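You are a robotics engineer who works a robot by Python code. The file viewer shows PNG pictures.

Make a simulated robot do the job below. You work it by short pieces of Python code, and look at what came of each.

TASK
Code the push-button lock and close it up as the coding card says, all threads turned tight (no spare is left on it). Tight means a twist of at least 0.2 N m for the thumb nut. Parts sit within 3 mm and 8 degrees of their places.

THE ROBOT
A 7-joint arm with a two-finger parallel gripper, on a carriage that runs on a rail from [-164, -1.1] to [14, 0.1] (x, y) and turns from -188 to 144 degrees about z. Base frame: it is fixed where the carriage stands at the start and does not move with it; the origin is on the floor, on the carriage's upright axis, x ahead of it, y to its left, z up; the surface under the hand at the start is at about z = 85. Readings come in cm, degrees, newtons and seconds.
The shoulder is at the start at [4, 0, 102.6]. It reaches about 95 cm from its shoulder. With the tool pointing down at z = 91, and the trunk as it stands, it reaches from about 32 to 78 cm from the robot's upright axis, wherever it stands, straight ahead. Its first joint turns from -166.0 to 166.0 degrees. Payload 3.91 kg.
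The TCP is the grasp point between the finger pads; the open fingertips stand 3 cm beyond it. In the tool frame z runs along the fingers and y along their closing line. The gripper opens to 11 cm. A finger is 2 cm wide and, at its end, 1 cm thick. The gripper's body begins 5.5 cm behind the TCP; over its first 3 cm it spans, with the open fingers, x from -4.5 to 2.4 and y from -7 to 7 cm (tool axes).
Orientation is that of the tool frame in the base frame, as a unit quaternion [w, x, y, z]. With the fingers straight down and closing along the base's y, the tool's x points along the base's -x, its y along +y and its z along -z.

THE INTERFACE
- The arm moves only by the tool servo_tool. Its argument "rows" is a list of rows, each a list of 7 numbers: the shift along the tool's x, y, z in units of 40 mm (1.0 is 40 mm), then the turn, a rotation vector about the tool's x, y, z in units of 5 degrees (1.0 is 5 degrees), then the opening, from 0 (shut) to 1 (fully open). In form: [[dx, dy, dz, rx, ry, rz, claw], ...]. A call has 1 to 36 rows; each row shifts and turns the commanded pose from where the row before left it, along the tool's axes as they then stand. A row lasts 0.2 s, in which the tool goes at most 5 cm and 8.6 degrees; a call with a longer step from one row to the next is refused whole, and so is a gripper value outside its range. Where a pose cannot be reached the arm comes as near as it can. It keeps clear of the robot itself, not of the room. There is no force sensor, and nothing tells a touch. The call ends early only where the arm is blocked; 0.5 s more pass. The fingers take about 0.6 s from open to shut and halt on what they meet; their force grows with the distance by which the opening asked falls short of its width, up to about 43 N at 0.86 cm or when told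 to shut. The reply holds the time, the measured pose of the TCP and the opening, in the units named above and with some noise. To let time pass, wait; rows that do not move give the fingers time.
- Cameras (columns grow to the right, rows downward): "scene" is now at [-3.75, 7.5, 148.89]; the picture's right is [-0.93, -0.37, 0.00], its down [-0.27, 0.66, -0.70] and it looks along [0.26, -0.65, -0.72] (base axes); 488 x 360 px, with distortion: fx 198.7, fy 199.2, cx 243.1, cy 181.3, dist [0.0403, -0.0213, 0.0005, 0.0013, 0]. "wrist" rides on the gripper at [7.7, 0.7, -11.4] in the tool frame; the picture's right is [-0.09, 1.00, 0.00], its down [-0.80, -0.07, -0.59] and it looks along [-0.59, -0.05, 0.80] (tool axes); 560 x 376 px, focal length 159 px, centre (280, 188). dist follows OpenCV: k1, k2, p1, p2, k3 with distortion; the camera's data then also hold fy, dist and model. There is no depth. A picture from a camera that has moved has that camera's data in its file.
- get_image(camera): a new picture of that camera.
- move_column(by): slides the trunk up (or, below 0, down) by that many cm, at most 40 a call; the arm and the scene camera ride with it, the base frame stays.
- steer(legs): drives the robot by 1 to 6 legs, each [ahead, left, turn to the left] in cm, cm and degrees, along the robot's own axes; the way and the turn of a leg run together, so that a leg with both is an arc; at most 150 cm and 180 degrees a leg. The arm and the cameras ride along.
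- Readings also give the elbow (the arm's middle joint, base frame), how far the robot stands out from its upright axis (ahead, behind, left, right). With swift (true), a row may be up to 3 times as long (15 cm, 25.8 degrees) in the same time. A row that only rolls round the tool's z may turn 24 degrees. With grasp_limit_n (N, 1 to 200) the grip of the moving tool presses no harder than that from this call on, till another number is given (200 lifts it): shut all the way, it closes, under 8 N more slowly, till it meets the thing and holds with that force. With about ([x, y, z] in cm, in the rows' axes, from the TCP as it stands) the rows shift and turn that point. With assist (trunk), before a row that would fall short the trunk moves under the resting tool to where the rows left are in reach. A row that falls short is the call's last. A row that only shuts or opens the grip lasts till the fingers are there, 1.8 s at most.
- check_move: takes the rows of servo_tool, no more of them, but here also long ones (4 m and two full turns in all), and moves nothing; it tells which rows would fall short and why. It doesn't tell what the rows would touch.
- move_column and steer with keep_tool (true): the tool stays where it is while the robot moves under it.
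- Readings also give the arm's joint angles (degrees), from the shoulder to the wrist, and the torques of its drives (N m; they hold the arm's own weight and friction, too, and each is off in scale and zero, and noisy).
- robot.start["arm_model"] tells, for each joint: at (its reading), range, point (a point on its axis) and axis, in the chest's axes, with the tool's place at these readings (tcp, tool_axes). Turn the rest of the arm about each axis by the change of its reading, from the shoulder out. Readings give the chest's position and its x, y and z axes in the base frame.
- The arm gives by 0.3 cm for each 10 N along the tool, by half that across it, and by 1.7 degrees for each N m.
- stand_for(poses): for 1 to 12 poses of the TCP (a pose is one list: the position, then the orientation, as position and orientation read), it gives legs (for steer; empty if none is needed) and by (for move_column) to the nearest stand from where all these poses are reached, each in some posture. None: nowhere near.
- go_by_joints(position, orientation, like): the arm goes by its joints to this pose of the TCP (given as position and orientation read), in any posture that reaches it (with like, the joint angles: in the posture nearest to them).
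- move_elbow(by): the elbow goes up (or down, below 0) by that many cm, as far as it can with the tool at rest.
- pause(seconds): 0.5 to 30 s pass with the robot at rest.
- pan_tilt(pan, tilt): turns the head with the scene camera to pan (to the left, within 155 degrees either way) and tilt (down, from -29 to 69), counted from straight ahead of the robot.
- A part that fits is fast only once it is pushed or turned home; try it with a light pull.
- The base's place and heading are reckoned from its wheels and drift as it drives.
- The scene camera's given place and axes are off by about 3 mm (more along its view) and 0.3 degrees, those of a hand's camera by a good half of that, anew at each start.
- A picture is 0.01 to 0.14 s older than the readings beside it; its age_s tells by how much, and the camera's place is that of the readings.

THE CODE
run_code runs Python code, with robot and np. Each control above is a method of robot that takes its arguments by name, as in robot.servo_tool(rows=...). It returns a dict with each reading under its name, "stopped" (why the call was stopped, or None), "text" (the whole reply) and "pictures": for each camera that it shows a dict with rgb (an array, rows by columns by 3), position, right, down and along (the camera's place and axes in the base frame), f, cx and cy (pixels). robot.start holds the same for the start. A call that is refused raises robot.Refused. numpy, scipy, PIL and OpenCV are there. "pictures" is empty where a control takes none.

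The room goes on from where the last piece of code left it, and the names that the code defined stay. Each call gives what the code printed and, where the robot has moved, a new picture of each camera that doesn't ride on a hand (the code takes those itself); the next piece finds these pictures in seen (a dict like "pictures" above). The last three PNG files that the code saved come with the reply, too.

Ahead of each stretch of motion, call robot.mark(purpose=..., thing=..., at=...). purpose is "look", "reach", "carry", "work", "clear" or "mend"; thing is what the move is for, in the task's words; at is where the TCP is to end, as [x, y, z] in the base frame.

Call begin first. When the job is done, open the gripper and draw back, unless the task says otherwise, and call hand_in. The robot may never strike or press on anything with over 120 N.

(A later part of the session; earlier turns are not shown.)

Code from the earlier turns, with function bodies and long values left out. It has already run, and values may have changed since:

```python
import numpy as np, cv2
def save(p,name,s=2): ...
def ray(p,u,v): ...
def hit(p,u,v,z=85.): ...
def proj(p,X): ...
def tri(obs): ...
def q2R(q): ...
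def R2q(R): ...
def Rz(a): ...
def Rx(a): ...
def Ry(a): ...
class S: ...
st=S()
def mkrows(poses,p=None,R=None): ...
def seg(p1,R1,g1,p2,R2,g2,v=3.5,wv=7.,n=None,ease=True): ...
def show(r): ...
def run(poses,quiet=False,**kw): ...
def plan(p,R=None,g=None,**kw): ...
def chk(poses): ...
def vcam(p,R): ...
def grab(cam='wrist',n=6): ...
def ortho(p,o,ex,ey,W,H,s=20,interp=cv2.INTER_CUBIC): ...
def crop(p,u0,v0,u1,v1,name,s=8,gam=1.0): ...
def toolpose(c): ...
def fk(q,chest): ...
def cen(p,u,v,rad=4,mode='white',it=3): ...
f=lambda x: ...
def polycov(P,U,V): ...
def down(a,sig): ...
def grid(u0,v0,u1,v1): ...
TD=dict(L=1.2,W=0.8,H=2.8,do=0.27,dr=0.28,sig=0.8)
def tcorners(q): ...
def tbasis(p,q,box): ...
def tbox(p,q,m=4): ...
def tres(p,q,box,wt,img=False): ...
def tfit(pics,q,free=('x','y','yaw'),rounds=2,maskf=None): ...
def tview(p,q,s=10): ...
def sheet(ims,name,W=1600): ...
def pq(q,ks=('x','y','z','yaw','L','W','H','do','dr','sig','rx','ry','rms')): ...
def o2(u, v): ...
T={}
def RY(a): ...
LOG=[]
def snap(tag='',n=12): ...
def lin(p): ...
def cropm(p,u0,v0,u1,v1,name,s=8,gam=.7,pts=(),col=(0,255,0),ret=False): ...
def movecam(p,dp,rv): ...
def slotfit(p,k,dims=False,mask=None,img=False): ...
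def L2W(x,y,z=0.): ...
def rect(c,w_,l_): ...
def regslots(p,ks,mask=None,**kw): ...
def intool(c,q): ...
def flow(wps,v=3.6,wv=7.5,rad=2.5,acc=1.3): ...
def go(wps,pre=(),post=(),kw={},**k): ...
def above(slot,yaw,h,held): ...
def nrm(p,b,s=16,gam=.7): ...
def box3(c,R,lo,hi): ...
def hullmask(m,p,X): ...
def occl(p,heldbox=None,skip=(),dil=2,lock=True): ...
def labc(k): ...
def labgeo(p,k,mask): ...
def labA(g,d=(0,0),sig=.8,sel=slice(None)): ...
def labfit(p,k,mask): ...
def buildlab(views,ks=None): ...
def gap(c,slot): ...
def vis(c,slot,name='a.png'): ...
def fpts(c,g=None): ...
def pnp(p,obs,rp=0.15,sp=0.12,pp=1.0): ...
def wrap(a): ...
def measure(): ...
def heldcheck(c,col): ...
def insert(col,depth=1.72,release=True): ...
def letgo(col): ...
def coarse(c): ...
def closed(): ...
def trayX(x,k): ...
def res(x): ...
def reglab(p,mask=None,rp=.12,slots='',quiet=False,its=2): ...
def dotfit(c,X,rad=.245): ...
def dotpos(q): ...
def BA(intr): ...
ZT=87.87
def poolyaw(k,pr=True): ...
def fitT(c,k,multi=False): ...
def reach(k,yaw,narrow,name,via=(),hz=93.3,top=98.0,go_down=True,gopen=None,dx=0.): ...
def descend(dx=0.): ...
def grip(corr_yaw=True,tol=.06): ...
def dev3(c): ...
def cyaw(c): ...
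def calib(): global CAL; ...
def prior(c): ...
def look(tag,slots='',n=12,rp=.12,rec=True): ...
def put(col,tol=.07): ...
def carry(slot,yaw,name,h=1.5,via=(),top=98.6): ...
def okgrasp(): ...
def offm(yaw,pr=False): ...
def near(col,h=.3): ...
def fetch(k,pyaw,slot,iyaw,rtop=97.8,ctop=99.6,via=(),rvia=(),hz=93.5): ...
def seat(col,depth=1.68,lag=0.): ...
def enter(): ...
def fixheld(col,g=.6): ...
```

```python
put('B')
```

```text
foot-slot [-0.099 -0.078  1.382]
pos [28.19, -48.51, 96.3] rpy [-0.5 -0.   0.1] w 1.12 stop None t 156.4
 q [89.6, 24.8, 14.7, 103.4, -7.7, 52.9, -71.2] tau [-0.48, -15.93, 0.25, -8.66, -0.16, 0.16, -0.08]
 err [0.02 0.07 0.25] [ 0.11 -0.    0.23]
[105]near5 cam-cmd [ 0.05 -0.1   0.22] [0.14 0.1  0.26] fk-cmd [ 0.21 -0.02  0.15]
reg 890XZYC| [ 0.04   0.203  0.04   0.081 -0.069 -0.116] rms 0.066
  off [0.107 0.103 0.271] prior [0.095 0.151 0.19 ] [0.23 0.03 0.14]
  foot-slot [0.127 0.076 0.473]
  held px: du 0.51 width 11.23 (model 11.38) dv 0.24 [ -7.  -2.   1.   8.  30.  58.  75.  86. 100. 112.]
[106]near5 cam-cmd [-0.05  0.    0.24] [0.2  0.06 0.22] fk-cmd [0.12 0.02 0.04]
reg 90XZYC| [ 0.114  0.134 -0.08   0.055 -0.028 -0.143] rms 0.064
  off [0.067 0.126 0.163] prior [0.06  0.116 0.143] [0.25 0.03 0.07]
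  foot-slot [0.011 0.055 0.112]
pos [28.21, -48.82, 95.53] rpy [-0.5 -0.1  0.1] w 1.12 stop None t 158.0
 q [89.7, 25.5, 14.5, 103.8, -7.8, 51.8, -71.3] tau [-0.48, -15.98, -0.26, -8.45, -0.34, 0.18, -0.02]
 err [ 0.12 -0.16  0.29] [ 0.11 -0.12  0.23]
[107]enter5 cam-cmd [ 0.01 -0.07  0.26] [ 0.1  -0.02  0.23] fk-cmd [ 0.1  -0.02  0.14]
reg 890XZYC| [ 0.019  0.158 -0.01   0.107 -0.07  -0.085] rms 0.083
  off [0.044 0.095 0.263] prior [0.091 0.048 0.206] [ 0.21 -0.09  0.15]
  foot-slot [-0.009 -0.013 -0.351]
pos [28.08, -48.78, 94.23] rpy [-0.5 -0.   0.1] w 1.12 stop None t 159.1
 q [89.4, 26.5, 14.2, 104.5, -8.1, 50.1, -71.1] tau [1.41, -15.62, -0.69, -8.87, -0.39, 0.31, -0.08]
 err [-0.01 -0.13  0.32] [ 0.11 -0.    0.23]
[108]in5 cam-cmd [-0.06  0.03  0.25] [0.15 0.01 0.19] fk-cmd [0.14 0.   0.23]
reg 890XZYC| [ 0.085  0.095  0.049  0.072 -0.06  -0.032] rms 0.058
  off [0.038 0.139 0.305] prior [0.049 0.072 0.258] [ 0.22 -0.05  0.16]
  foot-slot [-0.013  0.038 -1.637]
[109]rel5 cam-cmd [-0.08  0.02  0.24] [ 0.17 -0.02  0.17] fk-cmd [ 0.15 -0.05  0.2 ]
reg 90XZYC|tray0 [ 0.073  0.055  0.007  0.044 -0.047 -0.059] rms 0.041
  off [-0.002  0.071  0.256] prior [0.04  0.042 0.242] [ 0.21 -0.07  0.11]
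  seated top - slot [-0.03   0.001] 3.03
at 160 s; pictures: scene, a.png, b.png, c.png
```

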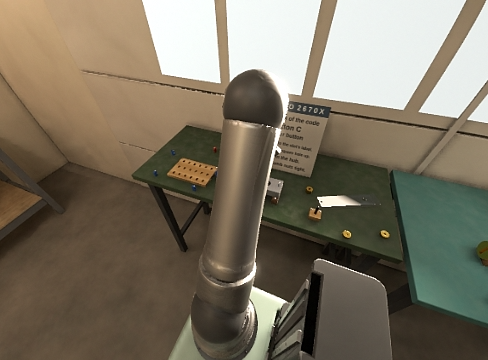

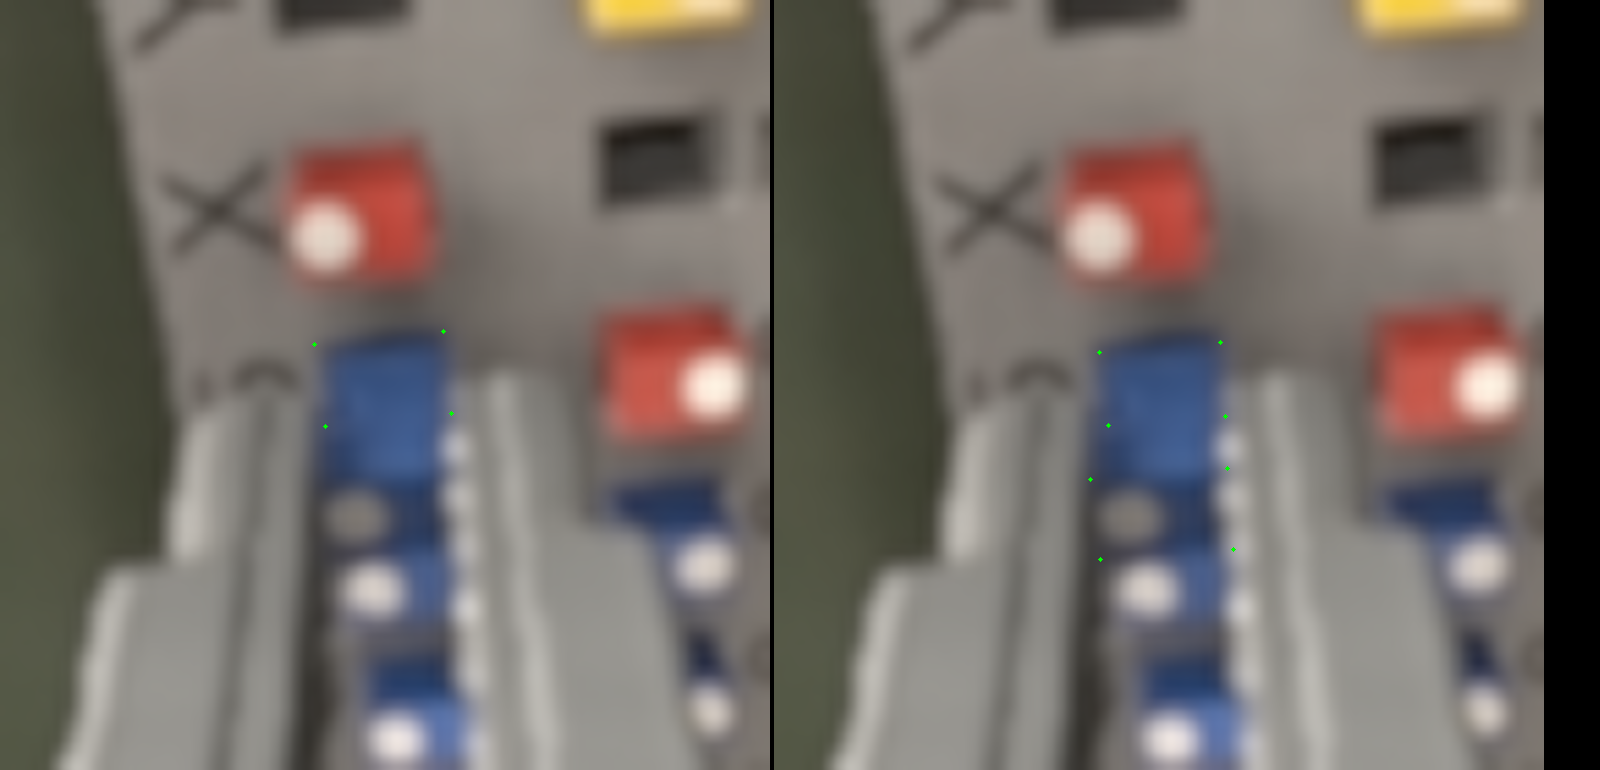

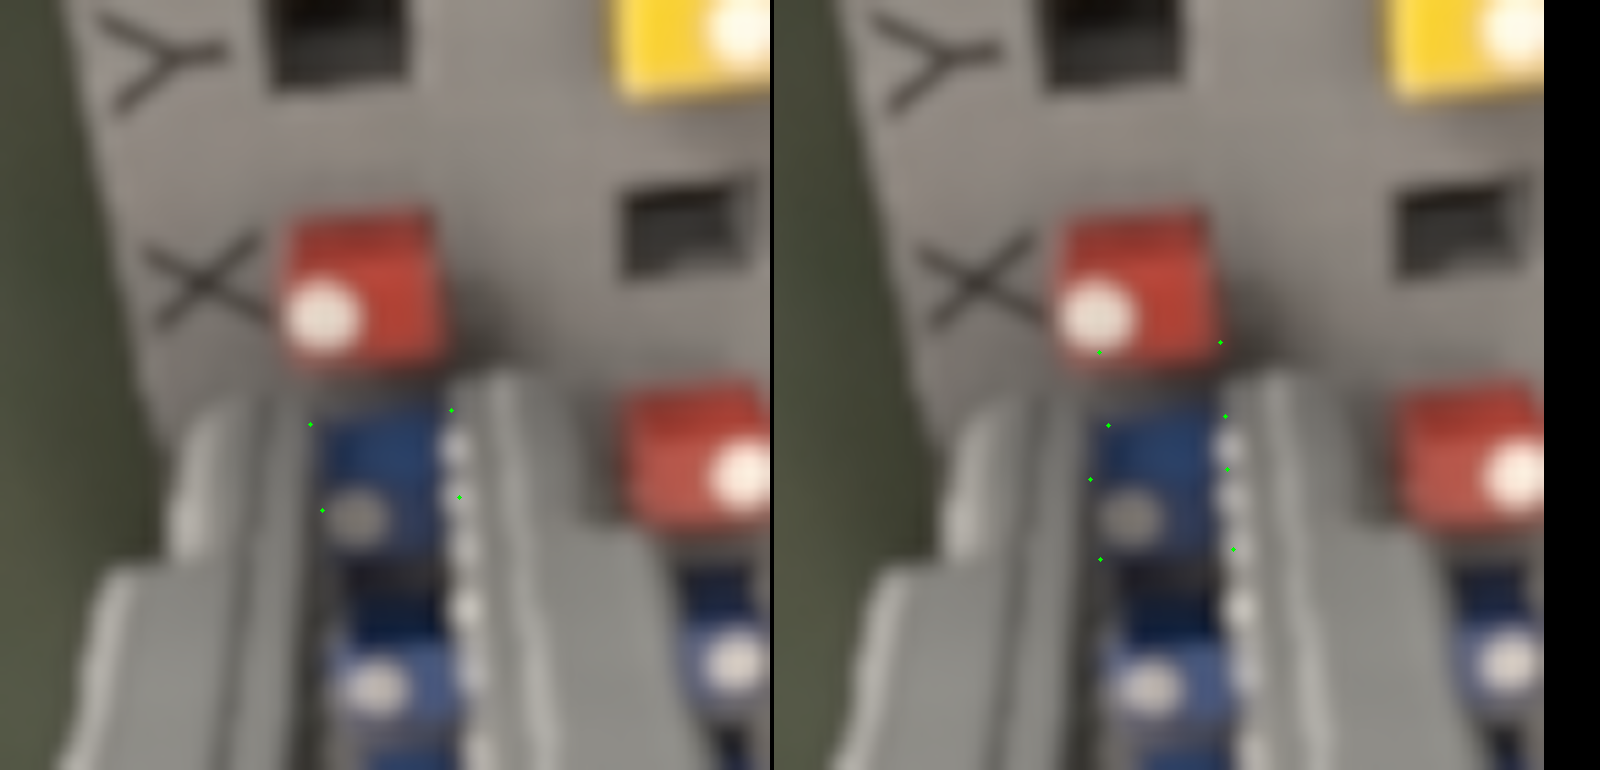

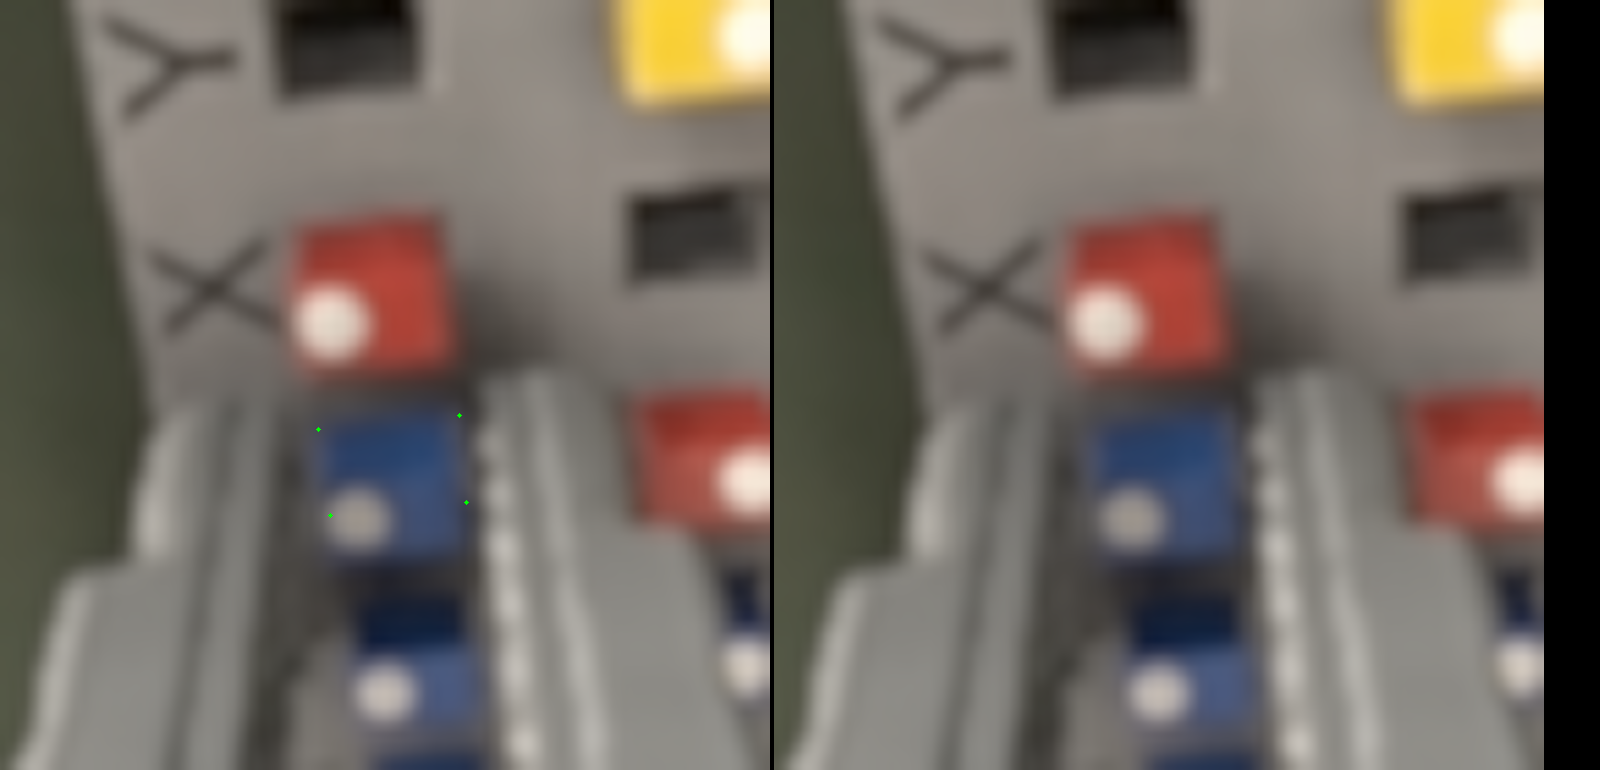

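```python
fetch('B6',-83.7,'Z',-180,rtop=98.3,ctop=99.8)
```

```text
pos [50.04, -37.38, 93.87] rpy [-83.4   0.1   0.2] w 2.32 stop None t 163.1
 q [53.0, 25.7, 4.6, 105.6, -2.5, 48.9, 36.1] tau [-0.35, -15.61, 0.16, -8.66, -0.13, 0.05, -0.11]
 err [-0.08 -0.18  0.37] [0.24 0.09 0.34]
[110]hoverB6 cam-cmd [ 0.   -0.08  0.27] [ 0.21 -0.02  0.31] fk-cmd [ 0.08 -0.12  0.28]
reg 789ZC|tray3 [-0.141  0.054  0.07  -0.017  0.047 -0.113] rms 0.106
  off [-0.162 -0.031  0.344] prior [-0.271 -0.118  0.302] [0.19 0.02 0.2 ]
  B6 x=49.99 y=-36.99 yaw=186.29 rms=1.86 raw yaw 186.2
pos [50.18, -37.04, 90.15] rpy [-83.8  -0.1   0.2] w 2.32 stop None t 164.4
 q [53.3, 28.9, 5.5, 107.4, -3.7, 44.0, 37.9] tau [-0.55, -17.5, -0.37, -7.73, -0.03, 0.12, -0.08]
 err [-0.01  0.12  0.27] [ 0.25 -0.07  0.05]
[111]graspB6 cam-cmd [0.04 0.18 0.27] [0.26 0.09 0.  ] fk-cmd [0.17 0.18 0.28]
reg 9ZC|tray0 [-0.036  0.061  0.066 -0.024 -0.005 -0.219] rms 0.165
  off [-0.026  0.235  0.337] prior [-0.198  0.155  0.258] [ 0.23  0.08 -0.22]
  B6 x=50.06 y=-37.05 yaw=185.74 rms=1.78 raw yaw 184.5
  in tool [-0.129 -0.111  2.344] yaw err -0.24
[112]graspB6 cam-cmd [-0.11  0.08  0.18] [0.31 0.03 0.  ] fk-cmd [0.06 0.11 0.18]
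reg 0ZC|tray0 [-0.208  0.111 -0.035  0.008  0.022  0.04 ] rms 0.086
  off [-0.316  0.195  0.145] prior [-0.325  0.101  0.168] [0.32 0.05 0.04]
  B6 x=49.82 y=-36.96 yaw=186.20 rms=1.17 raw yaw 187.3
  in tool [-0.007  0.059  2.152] yaw err -0.03
pos [49.9, -37.09, 90.05] rpy [-83.8  -0.1   0.2] w 1.13 stop None t 166.1
 q [53.5, 28.9, 5.4, 107.6, -3.6, 43.8, 37.6] tau [-0.64, -16.69, -0.37, -7.95, -0.04, 0.16, -0.09]
 err [-0.18  0.08  0.17] [ 0.25 -0.07  0.05]
[113]closed cam-cmd [-0.12  0.08  0.18] [0.32 0.03 0.01] fk-cmd [0.06 0.11 0.18]
reg 0ZC|tray0 [-0.119  0.109 -0.004 -0.003 -0.01  -0.046] rms 0.1
  off [-0.242  0.191  0.177] prior [-0.325  0.105  0.168] [ 0.32  0.02 -0.04]
  held z 2.183 was 2.152
pos [26.28, -45.92, 97.29] rpy [-179.3   -0.1    0.1] w 1.12 stop None t 170.3
 q [64.4, 20.4, -18.7, 108.7, 8.3, 52.4, 92.1] tau [-0.27, -13.78, -1.68, -8.77, 0.01, 0.04, -0.14]
 err [0.13 0.14 0.22] [ 0.11 -0.11  0.31]
[114]hoverZ cam-cmd [-0.03  0.06  0.35] [ 0.17 -0.22  0.31] fk-cmd [0.11 0.09 0.22]
reg 1627384950XZY| [-0.35   0.272 -0.072 -0.023  0.039 -0.11 ] rms 0.064
  off [-0.384  0.343  0.278] prior [-0.29   0.413  0.21 ] [ 0.14 -0.18  0.2 ]
  foot-slot [-0.214 -0.029  1.578]
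  held px: du 0.33 width 11.15 (model 11.33) dv 0.20 [-2. -2. -2. -2.  5. 15. 20. 28. 32. 34.]
  held [0.006 0.063 2.168]
at 170 s; pictures: scene, a.png, b.png, c.png
```

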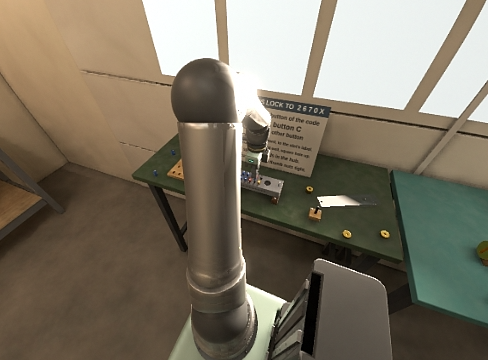

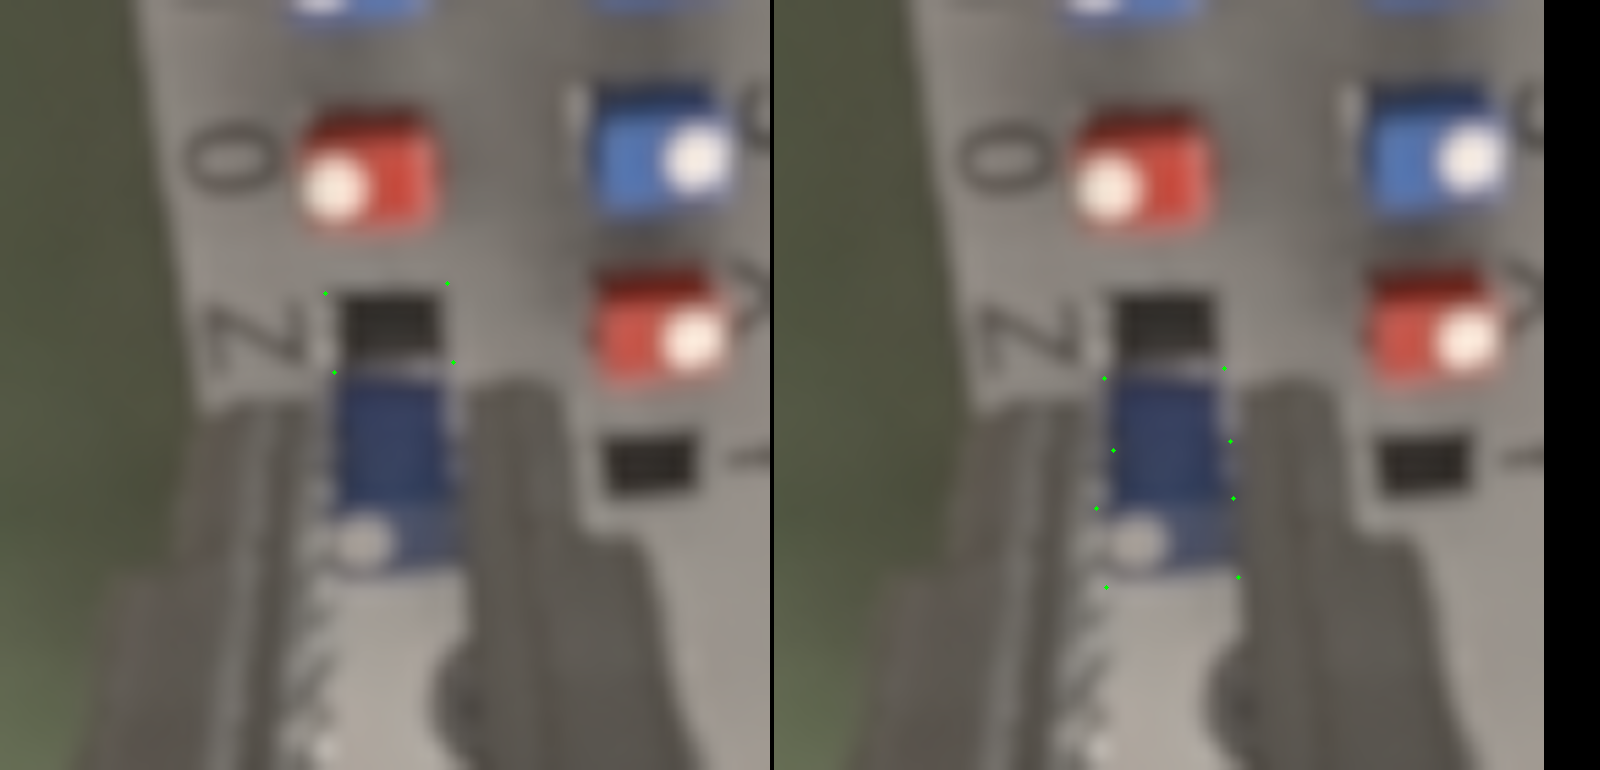

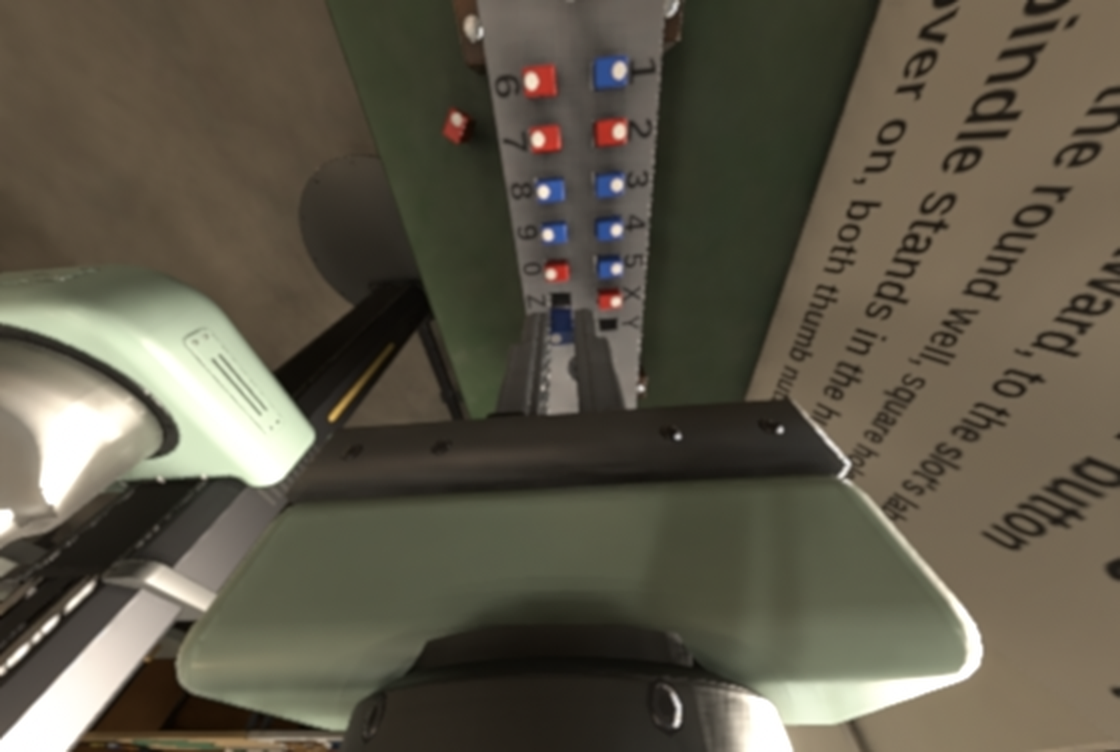

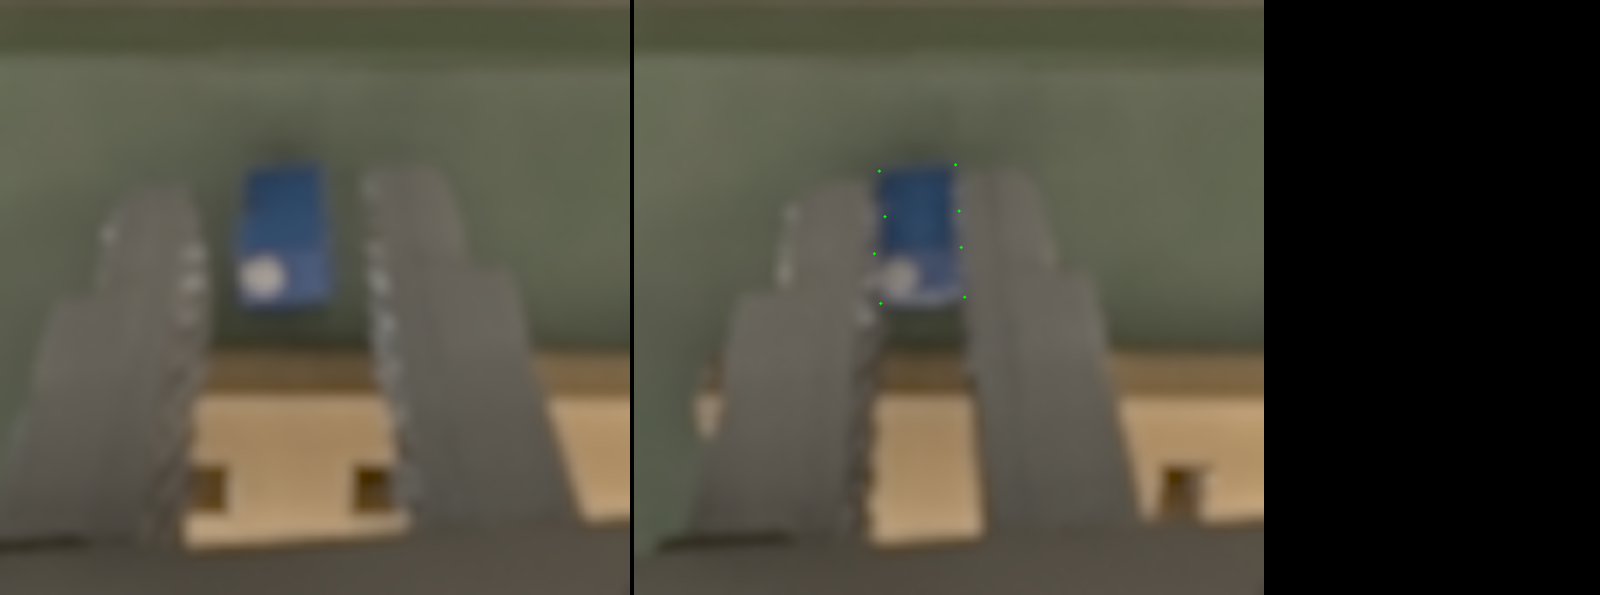

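```python
st.held[1]=.045; put('B')
```

```text
foot-slot [-0.201 -0.027  1.578]
pos [26.19, -46.11, 96.1] rpy [-179.3   -0.1    0.2] w 1.12 stop None t 171.4
 q [64.4, 21.4, -18.5, 109.5, 8.8, 50.5, 91.8] tau [-0.63, -14.61, -1.63, -8.91, 0.0, 0.12, -0.06]
 err [-0.12 -0.07  0.25] [ 0.23 -0.11  0.31]
[115]nearZ cam-cmd [-0.15  0.07  0.15] [ 0.2  -0.29  0.31] fk-cmd [0.11 0.06 0.22]
reg 1627384950XY| [-0.267  0.287  0.051 -0.009  0.058 -0.071] rms 0.068
  off [-0.429  0.369  0.205] prior [-0.401  0.307  0.221] [ 0.19 -0.23  0.24]
  foot-slot [-0.084  0.025  0.285]
  held px: du 0.64 width 11.56 (model 11.34) dv -0.49 [-8. -6. -2.  1.  5. 12. 15. 17. 20. 22.]
[116]nearZ cam-cmd [-0.    0.1   0.29] [ 0.2  -0.24  0.34] fk-cmd [0.09 0.07 0.18]
reg 1627384950XY| [-0.405  0.2   -0.069 -0.024  0.071 -0.131] rms 0.062
  off [-0.42   0.309  0.228] prior [-0.383  0.364  0.25 ] [ 0.18 -0.17  0.21]
  foot-slot [-0.03  -0.051  0.243]
pos [26.38, -46.0, 95.42] rpy [-179.2   -0.1    0.3] w 1.12 stop None t 173.0
 q [64.5, 22.3, -18.4, 109.7, 9.2, 49.9, 91.5] tau [-0.04, -14.44, -2.0, -10.28, -0.03, -0.45, -0.18]
 err [0.   0.02 0.33] [ 0.34 -0.11  0.42]
[117]enterZ cam-cmd [-0.1   0.14  0.16] [ 0.3  -0.23  0.23] fk-cmd [0.08 0.08 0.15]
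reg 1627384950XY| [-0.294  0.181  0.098 -0.008  0.083 -0.02 ] rms 0.067
  off [-0.41   0.323  0.272] prior [-0.36   0.355  0.227] [ 0.29 -0.15  0.21]
  foot-slot [-0.004  0.003 -0.406]
pos [26.42, -45.93, 94.11] rpy [-179.3   -0.1    0.5] w 1.12 stop None t 173.9
 q [64.6, 23.4, -18.3, 110.4, 9.9, 48.1, 91.1] tau [-1.02, -14.79, -1.37, -9.31, 0.04, -0.33, 0.02]
 err [0.04 0.09 0.29] [ 0.46 -0.11  0.31]
[118]inZ cam-cmd [0.12 0.11 0.21] [ 0.42 -0.23  0.35] fk-cmd [0.1  0.08 0.19]
reg 1627384950XY| [-0.489  0.218  0.083 -0.046  0.094 -0.207] rms 0.073
  off [-0.389  0.346  0.303] prior [-0.331  0.387  0.228] [ 0.37 -0.14  0.15]
  foot-slot [ 0.018  0.031 -1.649]
[119]relZ cam-cmd [ 0.01 -0.08  0.15] [-0.15 -0.32  0.32] fk-cmd [ 0.11 -0.01  0.16]
reg 1627384950XY|tray0 [-0.36   0.338  0.035  0.007  0.038 -0.169] rms 0.077
  off [-0.352  0.282  0.19 ] prior [-0.289  0.25   0.188] [-0.14 -0.28  0.15]
  seated top - slot [0.034 0.001] 7.19
at 174 s; pictures: scene, a.png, b.png, c.png
```

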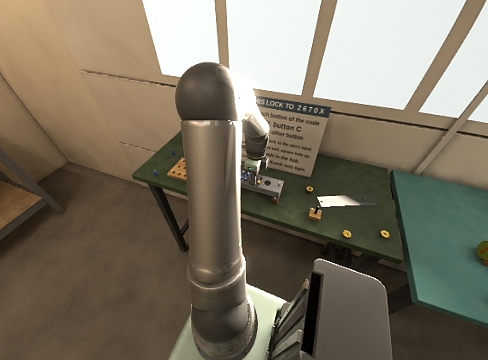

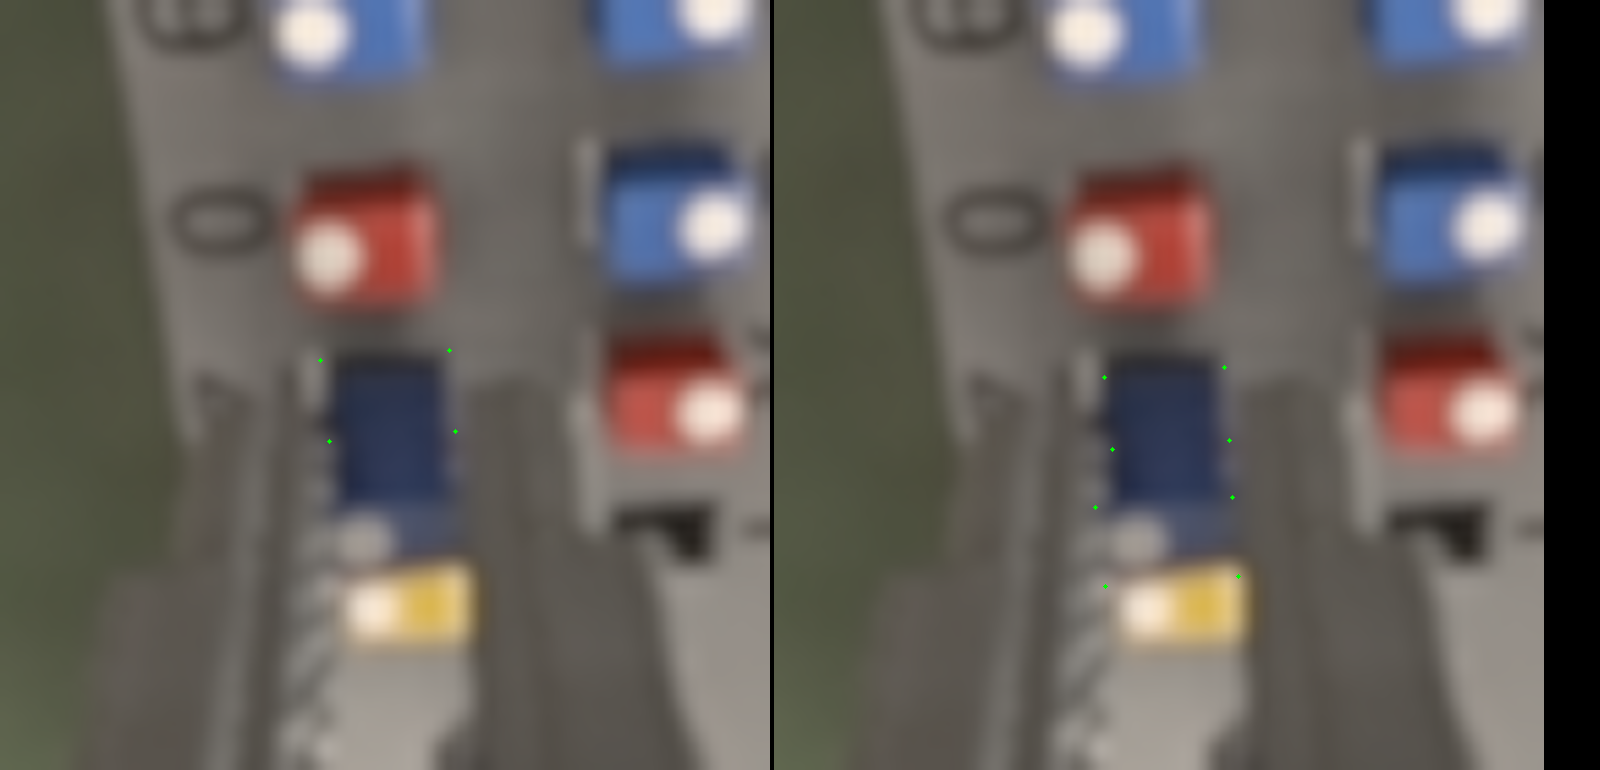

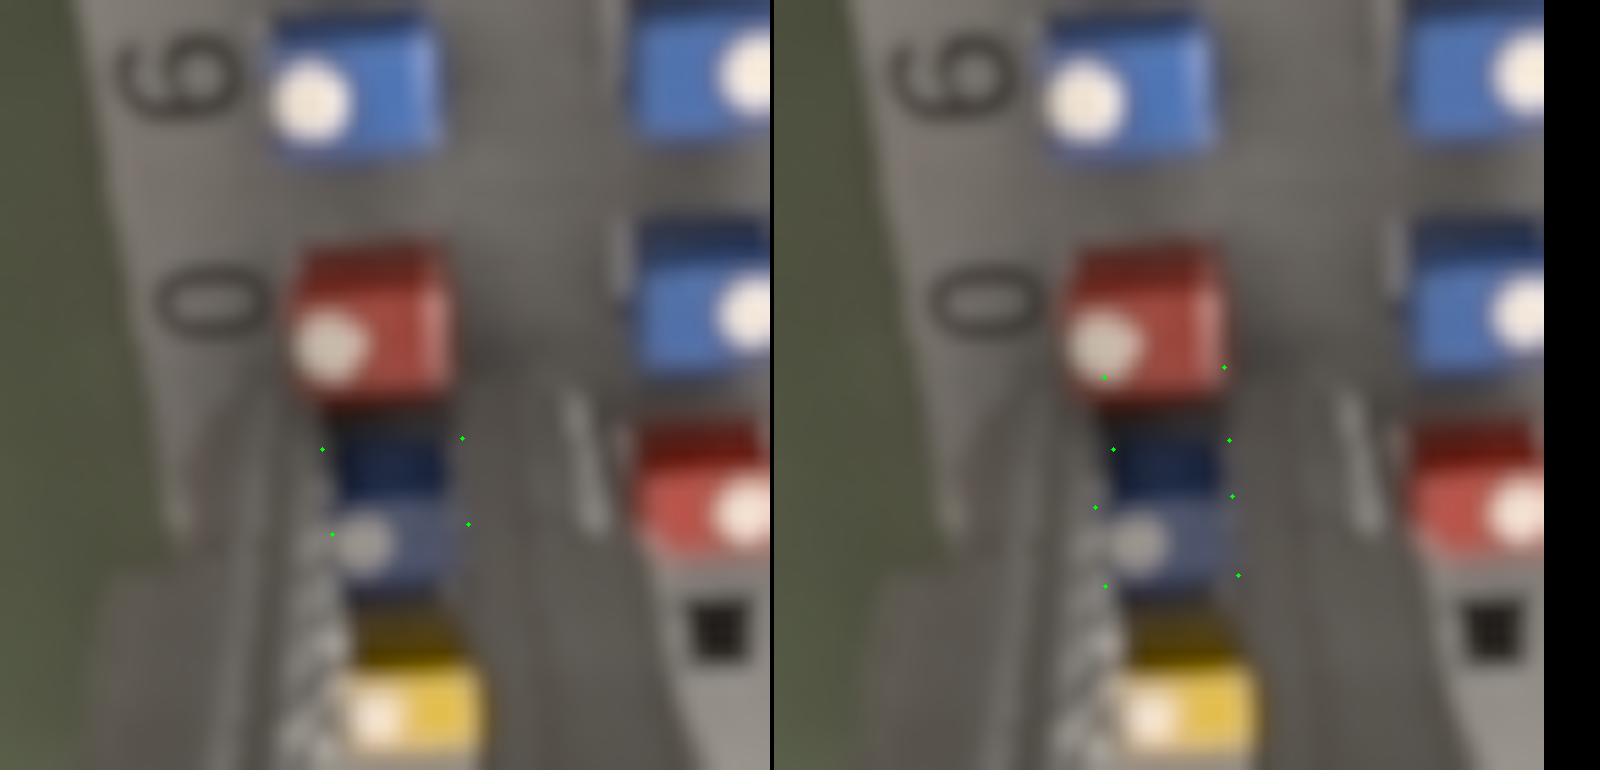

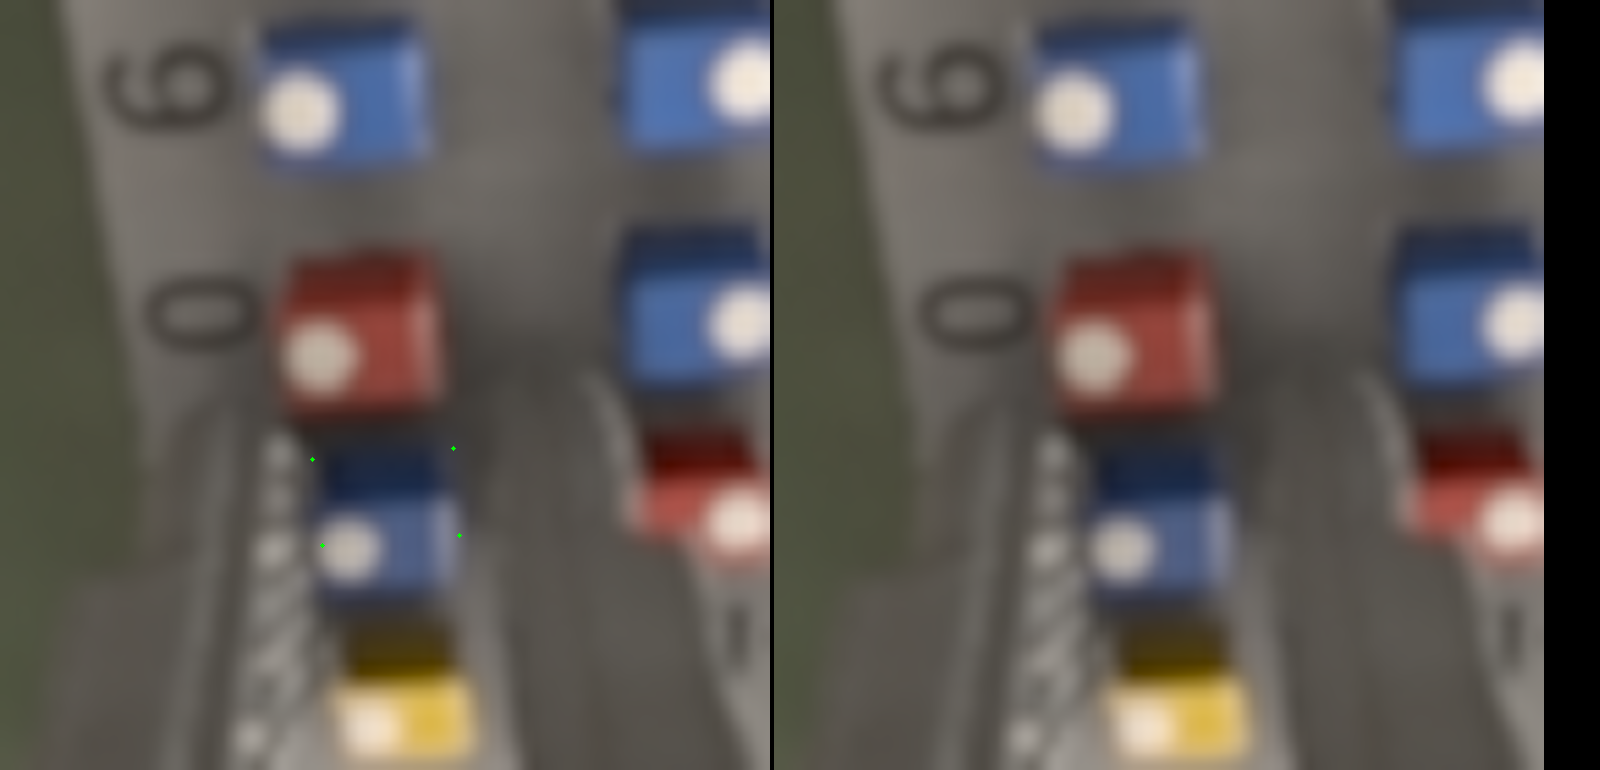

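```python
for i in(72,75,76): 
    c=LOG[i]; m=occl(c,dil=1,lock=False); print(pq(tfit([lin(c)],{**T['B4'],**TD,'z':ZT},maskf=lambda p:m),('x','y','yaw','rms')))
fetch('B4',-121,'Y',-180,rtop=98.3,ctop=99.9)
```

```text
x=44.95 y=-48.50 yaw=-34.43 rms=7.64
x=44.94 y=-48.49 yaw=-31.30 rms=6.85
x=44.86 y=-48.59 yaw=-25.81 rms=10.21
pos [44.98, -48.93, 93.79] rpy [-120.6    0.1    0.2] w 2.3 stop None t 177.2
 q [58.6, 34.1, -3.3, 91.1, 2.3, 55.2, 57.9] tau [-0.62, -18.95, -0.94, -8.95, -0.04, 0.15, -0.06]
 err [-0.17 -0.14  0.29] [0.2  0.11 0.36]
[120]hoverB4 cam-cmd [-0.    0.06  0.24] [0.33 0.03 0.35] fk-cmd [0.01 0.03 0.26]
reg 67890ZC|tray11 [-0.314  0.019  0.014 -0.014  0.164 -0.111] rms 0.066
  off [-0.36   0.085  0.265] prior [-0.448  0.052  0.259] [0.31 0.19 0.24]
  B4 x=44.96 y=-48.49 yaw=-30.89 rms=3.32 raw yaw -30.7
pos [45.25, -48.74, 89.97] rpy [-120.6    0.1    0.2] w 2.3 stop None t 178.5
 q [59.5, 37.0, -1.8, 92.5, 1.5, 50.8, 58.6] tau [-0.77, -19.48, -0.68, -8.81, -0.06, 0.08, -0.1]
 err [0.05 0.03 0.06] [0.2  0.11 0.45]
[121]graspB4 cam-cmd [ 0.03 -0.02  0.32] [ 0.36 -0.03  0.4 ] fk-cmd [0.15 0.04 0.24]
reg 67890ZC|tray12 [-0.222  0.096 -0.107 -0.035  0.216 -0.136] rms 0.087
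  off [-0.253  0.078  0.234] prior [-0.288  0.13   0.144] [0.33 0.19 0.27]
  B4 x=44.96 y=-48.51 yaw=-31.16 rms=1.86 raw yaw -31.8
  in tool [ 0.158 -0.062  2.274] yaw err -0.41
[122]graspB4 cam-cmd [-0.03  0.11  0.27] [ 0.42 -0.01  0.4 ] fk-cmd [0.08 0.03 0.23]
reg 67890ZC|tray11 [-0.177  0.046 -0.086 -0.097  0.167 -0.159] rms 0.086
  off [-0.255  0.152  0.203] prior [-0.343  0.164  0.267] [0.32 0.16 0.24]
  B4 x=44.96 y=-48.51 yaw=-30.89 rms=2.79 raw yaw -30.3
  in tool [0.086 0.045 2.241] yaw err -0.12
pos [45.12, -48.62, 90.24] rpy [-120.6    0.1    0.2] w 1.14 stop None t 180.7
 q [59.5, 36.9, -1.9, 92.7, 1.5, 50.7, 58.6] tau [-0.42, -19.28, -0.94, -8.84, -0.1, 0.16, -0.08]
 err [-0.02  0.11  0.33] [0.2  0.11 0.45]
[123]closed cam-cmd [-0.03  0.11  0.26] [ 0.42 -0.01  0.4 ] fk-cmd [0.08 0.03 0.23]
reg 67890ZC| [-0.113 -0.008  0.011  0.001  0.012 -0.16 ] rms 0.101
  off [-0.161  0.119  0.267] prior [-0.348  0.164  0.263] [0.42 0.01 0.24]
  held z 2.305 was 2.241
pos [24.26, -48.92, 97.58] rpy [-179.3   -0.1    0. ] w 1.14 stop None t 183.8
 q [67.2, 23.6, -19.3, 103.7, 9.5, 54.3, 88.6] tau [-0.58, -15.63, -2.1, -9.17, -0.12, 0.17, -0.06]
 err [-0.07 -0.1   0.44] [ 0.   -0.11  0.21]
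[124]hoverY cam-cmd [0.03 0.13 0.36] [ 0.05 -0.19  0.15] fk-cmd [0.05 0.01 0.3 ]
reg 27384950XY| [-0.536  0.115 -0.001  0.023 -0.056 -0.102] rms 0.053
  off [-0.493  0.268  0.348] prior [-0.403  0.268  0.341] [ 0.07 -0.25  0.04]
  foot-slot [-0.164 -0.045  1.614]
  held px: du 0.67 width 11.99 (model 11.31) dv -0.12 [-2. -1.  1.  7. 19. 30. 39. 45. 48. 47.]
  held [0.122 0.069 2.273]
at 184 s; pictures: scene, a.png, b.png, c.png
```

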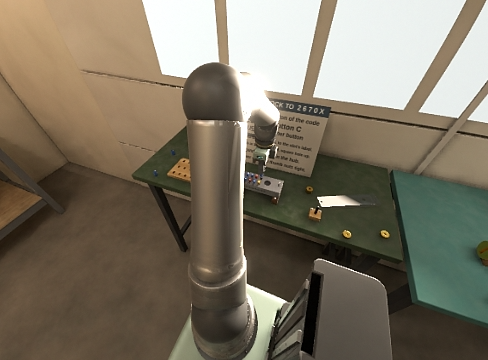

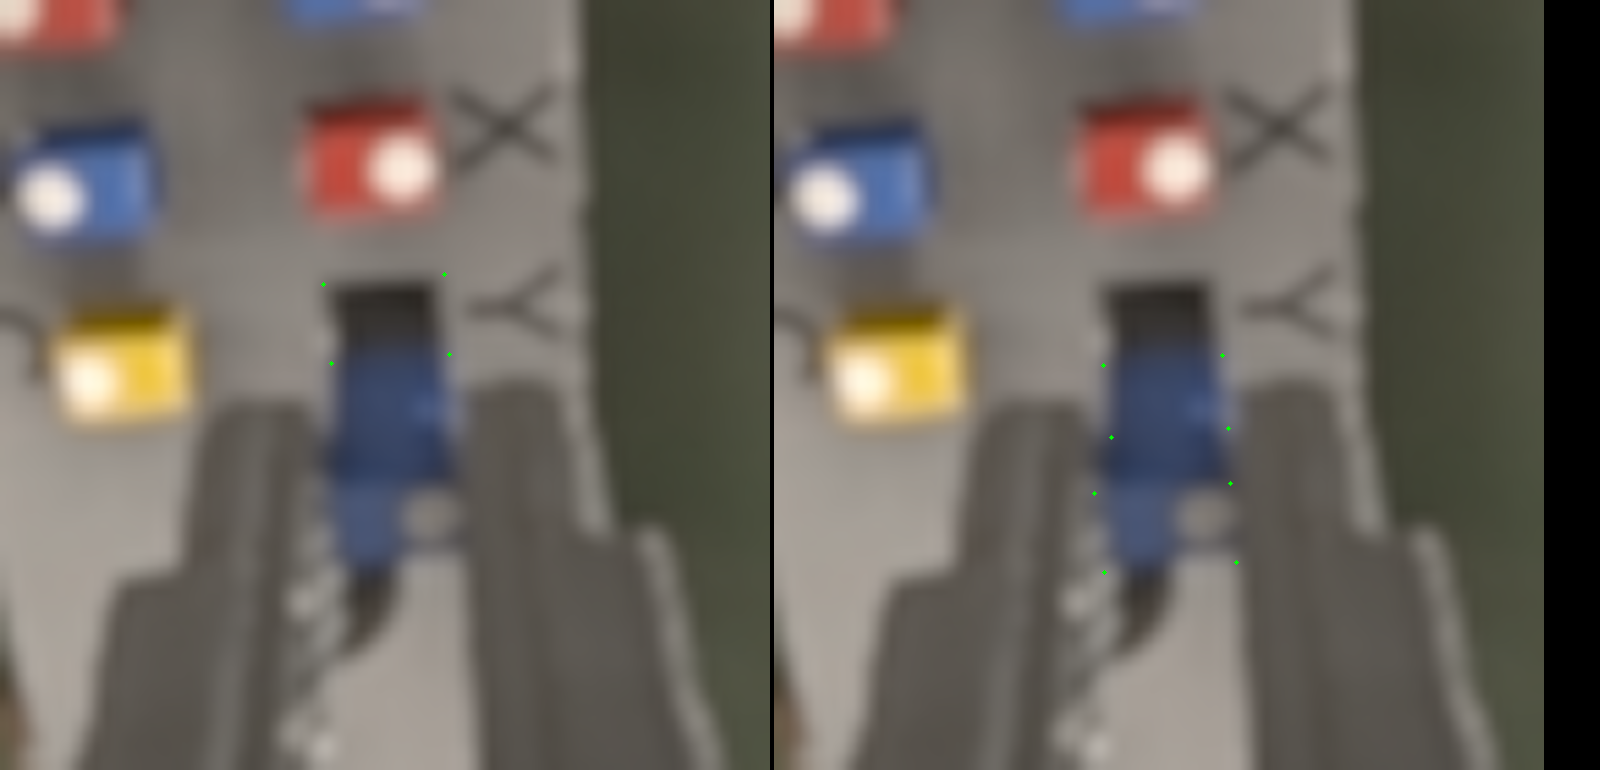

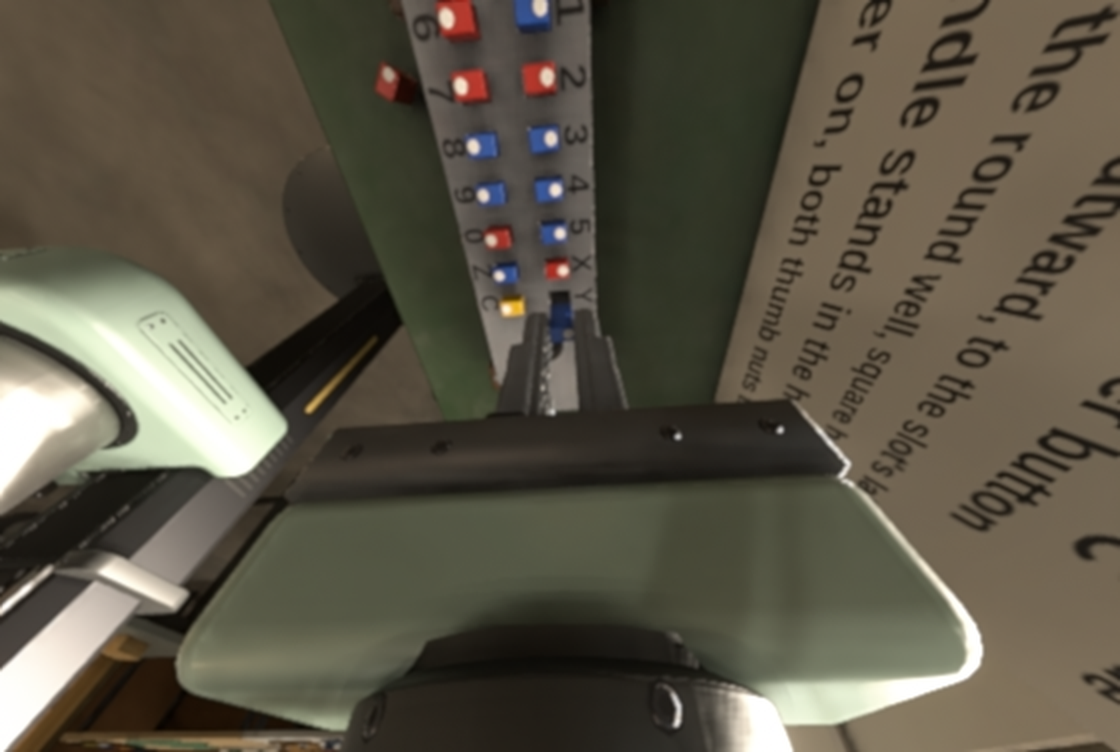

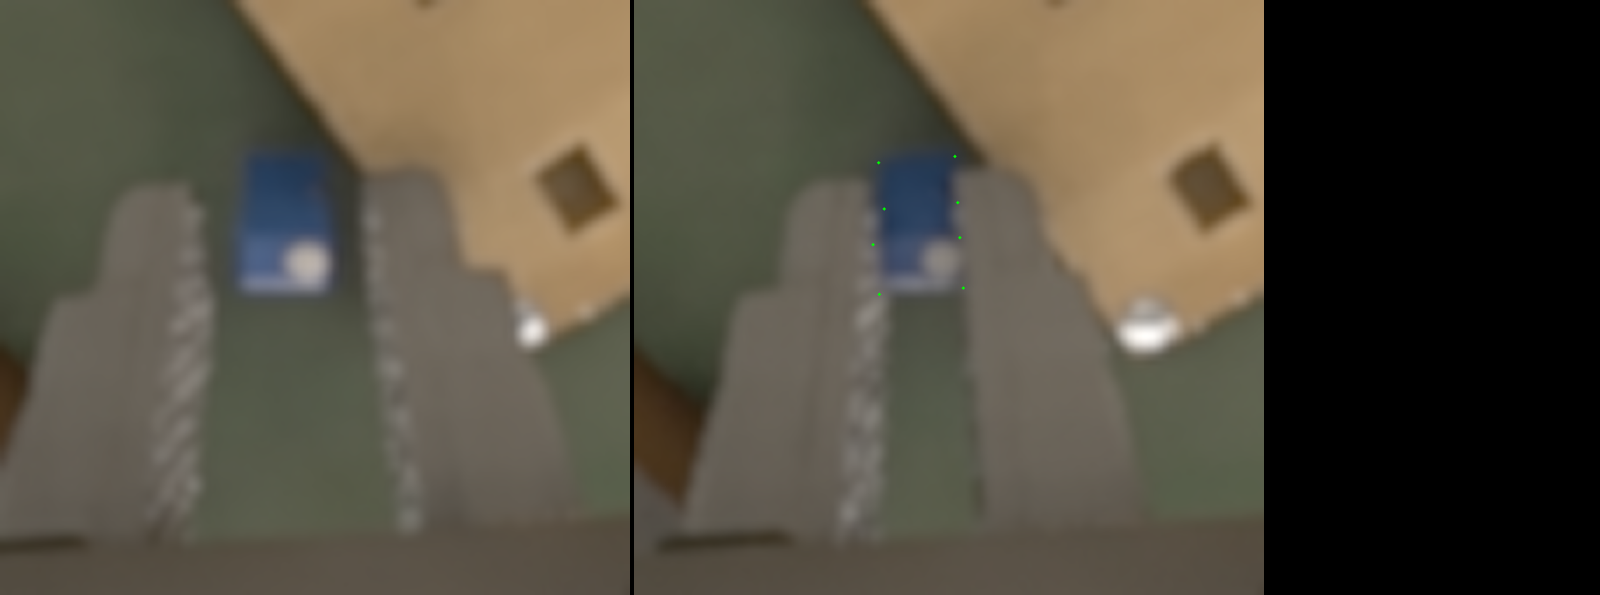

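```python
st.held[1]=.045; put('B')
```

```text
foot-slot [-0.128 -0.052  1.614]
pos [24.5, -48.86, 96.32] rpy [-179.3   -0.1    0. ] w 1.14 stop None t 184.9
 q [67.2, 24.6, -19.2, 104.5, 10.1, 52.5, 88.3] tau [-0.39, -15.48, -2.37, -8.96, -0.02, 0.02, -0.12]
 err [ 0.1  -0.08  0.41] [ 0.   -0.11  0.21]
[125]nearY cam-cmd [0.02 0.01 0.22] [-0.08 -0.06  0.3 ] fk-cmd [ 0.08 -0.03  0.26]
reg 27384950XZ| [-0.413  0.17   0.104  0.023  0.007 -0.164] rms 0.073
  off [-0.39   0.207  0.32 ] prior [-0.314  0.259  0.313] [-0.05 -0.06  0.14]
  foot-slot [ 0.03  -0.086  0.353]
  held px: du 0.54 width 12.42 (model 11.33) dv -0.28 [-7. -5. -0.  7. 14. 23. 28. 30. 32. 32.]
[126]nearY cam-cmd [ 0.13 -0.02  0.36] [-0.06 -0.1   0.31] fk-cmd [ 0.25 -0.02  0.25]
reg 27384950XZ| [-0.447  0.188 -0.05   0.026  0.03  -0.204] rms 0.086
  off [-0.322  0.202  0.317] prior [-0.294  0.251  0.228] [-0.04 -0.07  0.11]
  foot-slot [ 0.082 -0.039  0.217]
[127]nearY cam-cmd [0.1  0.13 0.32] [-0.03 -0.2   0.23] fk-cmd [0.19 0.04 0.23]
reg 27384950XZ| [-0.382  0.122 -0.046  0.038 -0.003 -0.14 ] rms 0.07
  off [-0.283  0.283  0.274] prior [-0.234  0.292  0.239] [ 0.   -0.2   0.09]
  foot-slot [0.083 0.069 0.174]
pos [24.23, -48.81, 95.5] rpy [-179.1   -0.1    0.1] w 1.14 stop None t 187.0
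 q [67.5, 25.2, -19.1, 104.9, 10.5, 51.7, 87.7] tau [1.2, -14.79, -2.41, -8.65, -0.3, -0.17, -0.09]
 err [-0.05 -0.06  0.35] [ 0.12 -0.11  0.44]
[128]enterY cam-cmd [-0.1   0.11  0.28] [ 0.03 -0.26  0.39] fk-cmd [ 0.05 -0.04  0.3 ]
reg 27384950XZC| [-0.335  0.106  0.039  0.052 -0.02  -0.193] rms 0.062
  off [-0.432  0.25   0.313] prior [-0.397  0.263  0.301] [ 0.09 -0.28  0.19]
  foot-slot [-0.109  0.002 -0.411]
pos [24.23, -48.78, 94.27] rpy [-179.3    0.     0.2] w 1.14 stop None t 188.1
 q [67.5, 26.3, -18.9, 105.5, 10.9, 50.1, 87.5] tau [-0.42, -15.45, -1.52, -9.7, -0.04, -0.36, -0.06]
 err [-0.11 -0.03  0.39] [0.23 0.   0.21]
[129]inY cam-cmd [-0.03 -0.01  0.35] [ 0.07 -0.12  0.19] fk-cmd [ 0.12 -0.03  0.32]
reg 27384950XZ| [-0.435  0.238  0.031  0.06  -0.043 -0.121] rms 0.059
  off [-0.458  0.259  0.371] prior [-0.392  0.279  0.329] [ 0.13 -0.16  0.07]
  foot-slot [-0.092  0.014 -1.622]
[130]relY cam-cmd [-0.23 -0.01  0.39] [ 0.09 -0.1   0.16] fk-cmd [-0.03 -0.05  0.25]
reg 27384950XZC|tray0 [-0.329  0.186 -0.067  0.074 -0.05  -0.055] rms 0.064
  off [-0.544  0.2    0.316] prior [-0.498  0.221  0.242] [ 0.17 -0.15  0.1 ]
  seated top - slot [-0.046  0.045] 4.53
at 189 s; pictures: scene, a.png, b.png, c.png
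```

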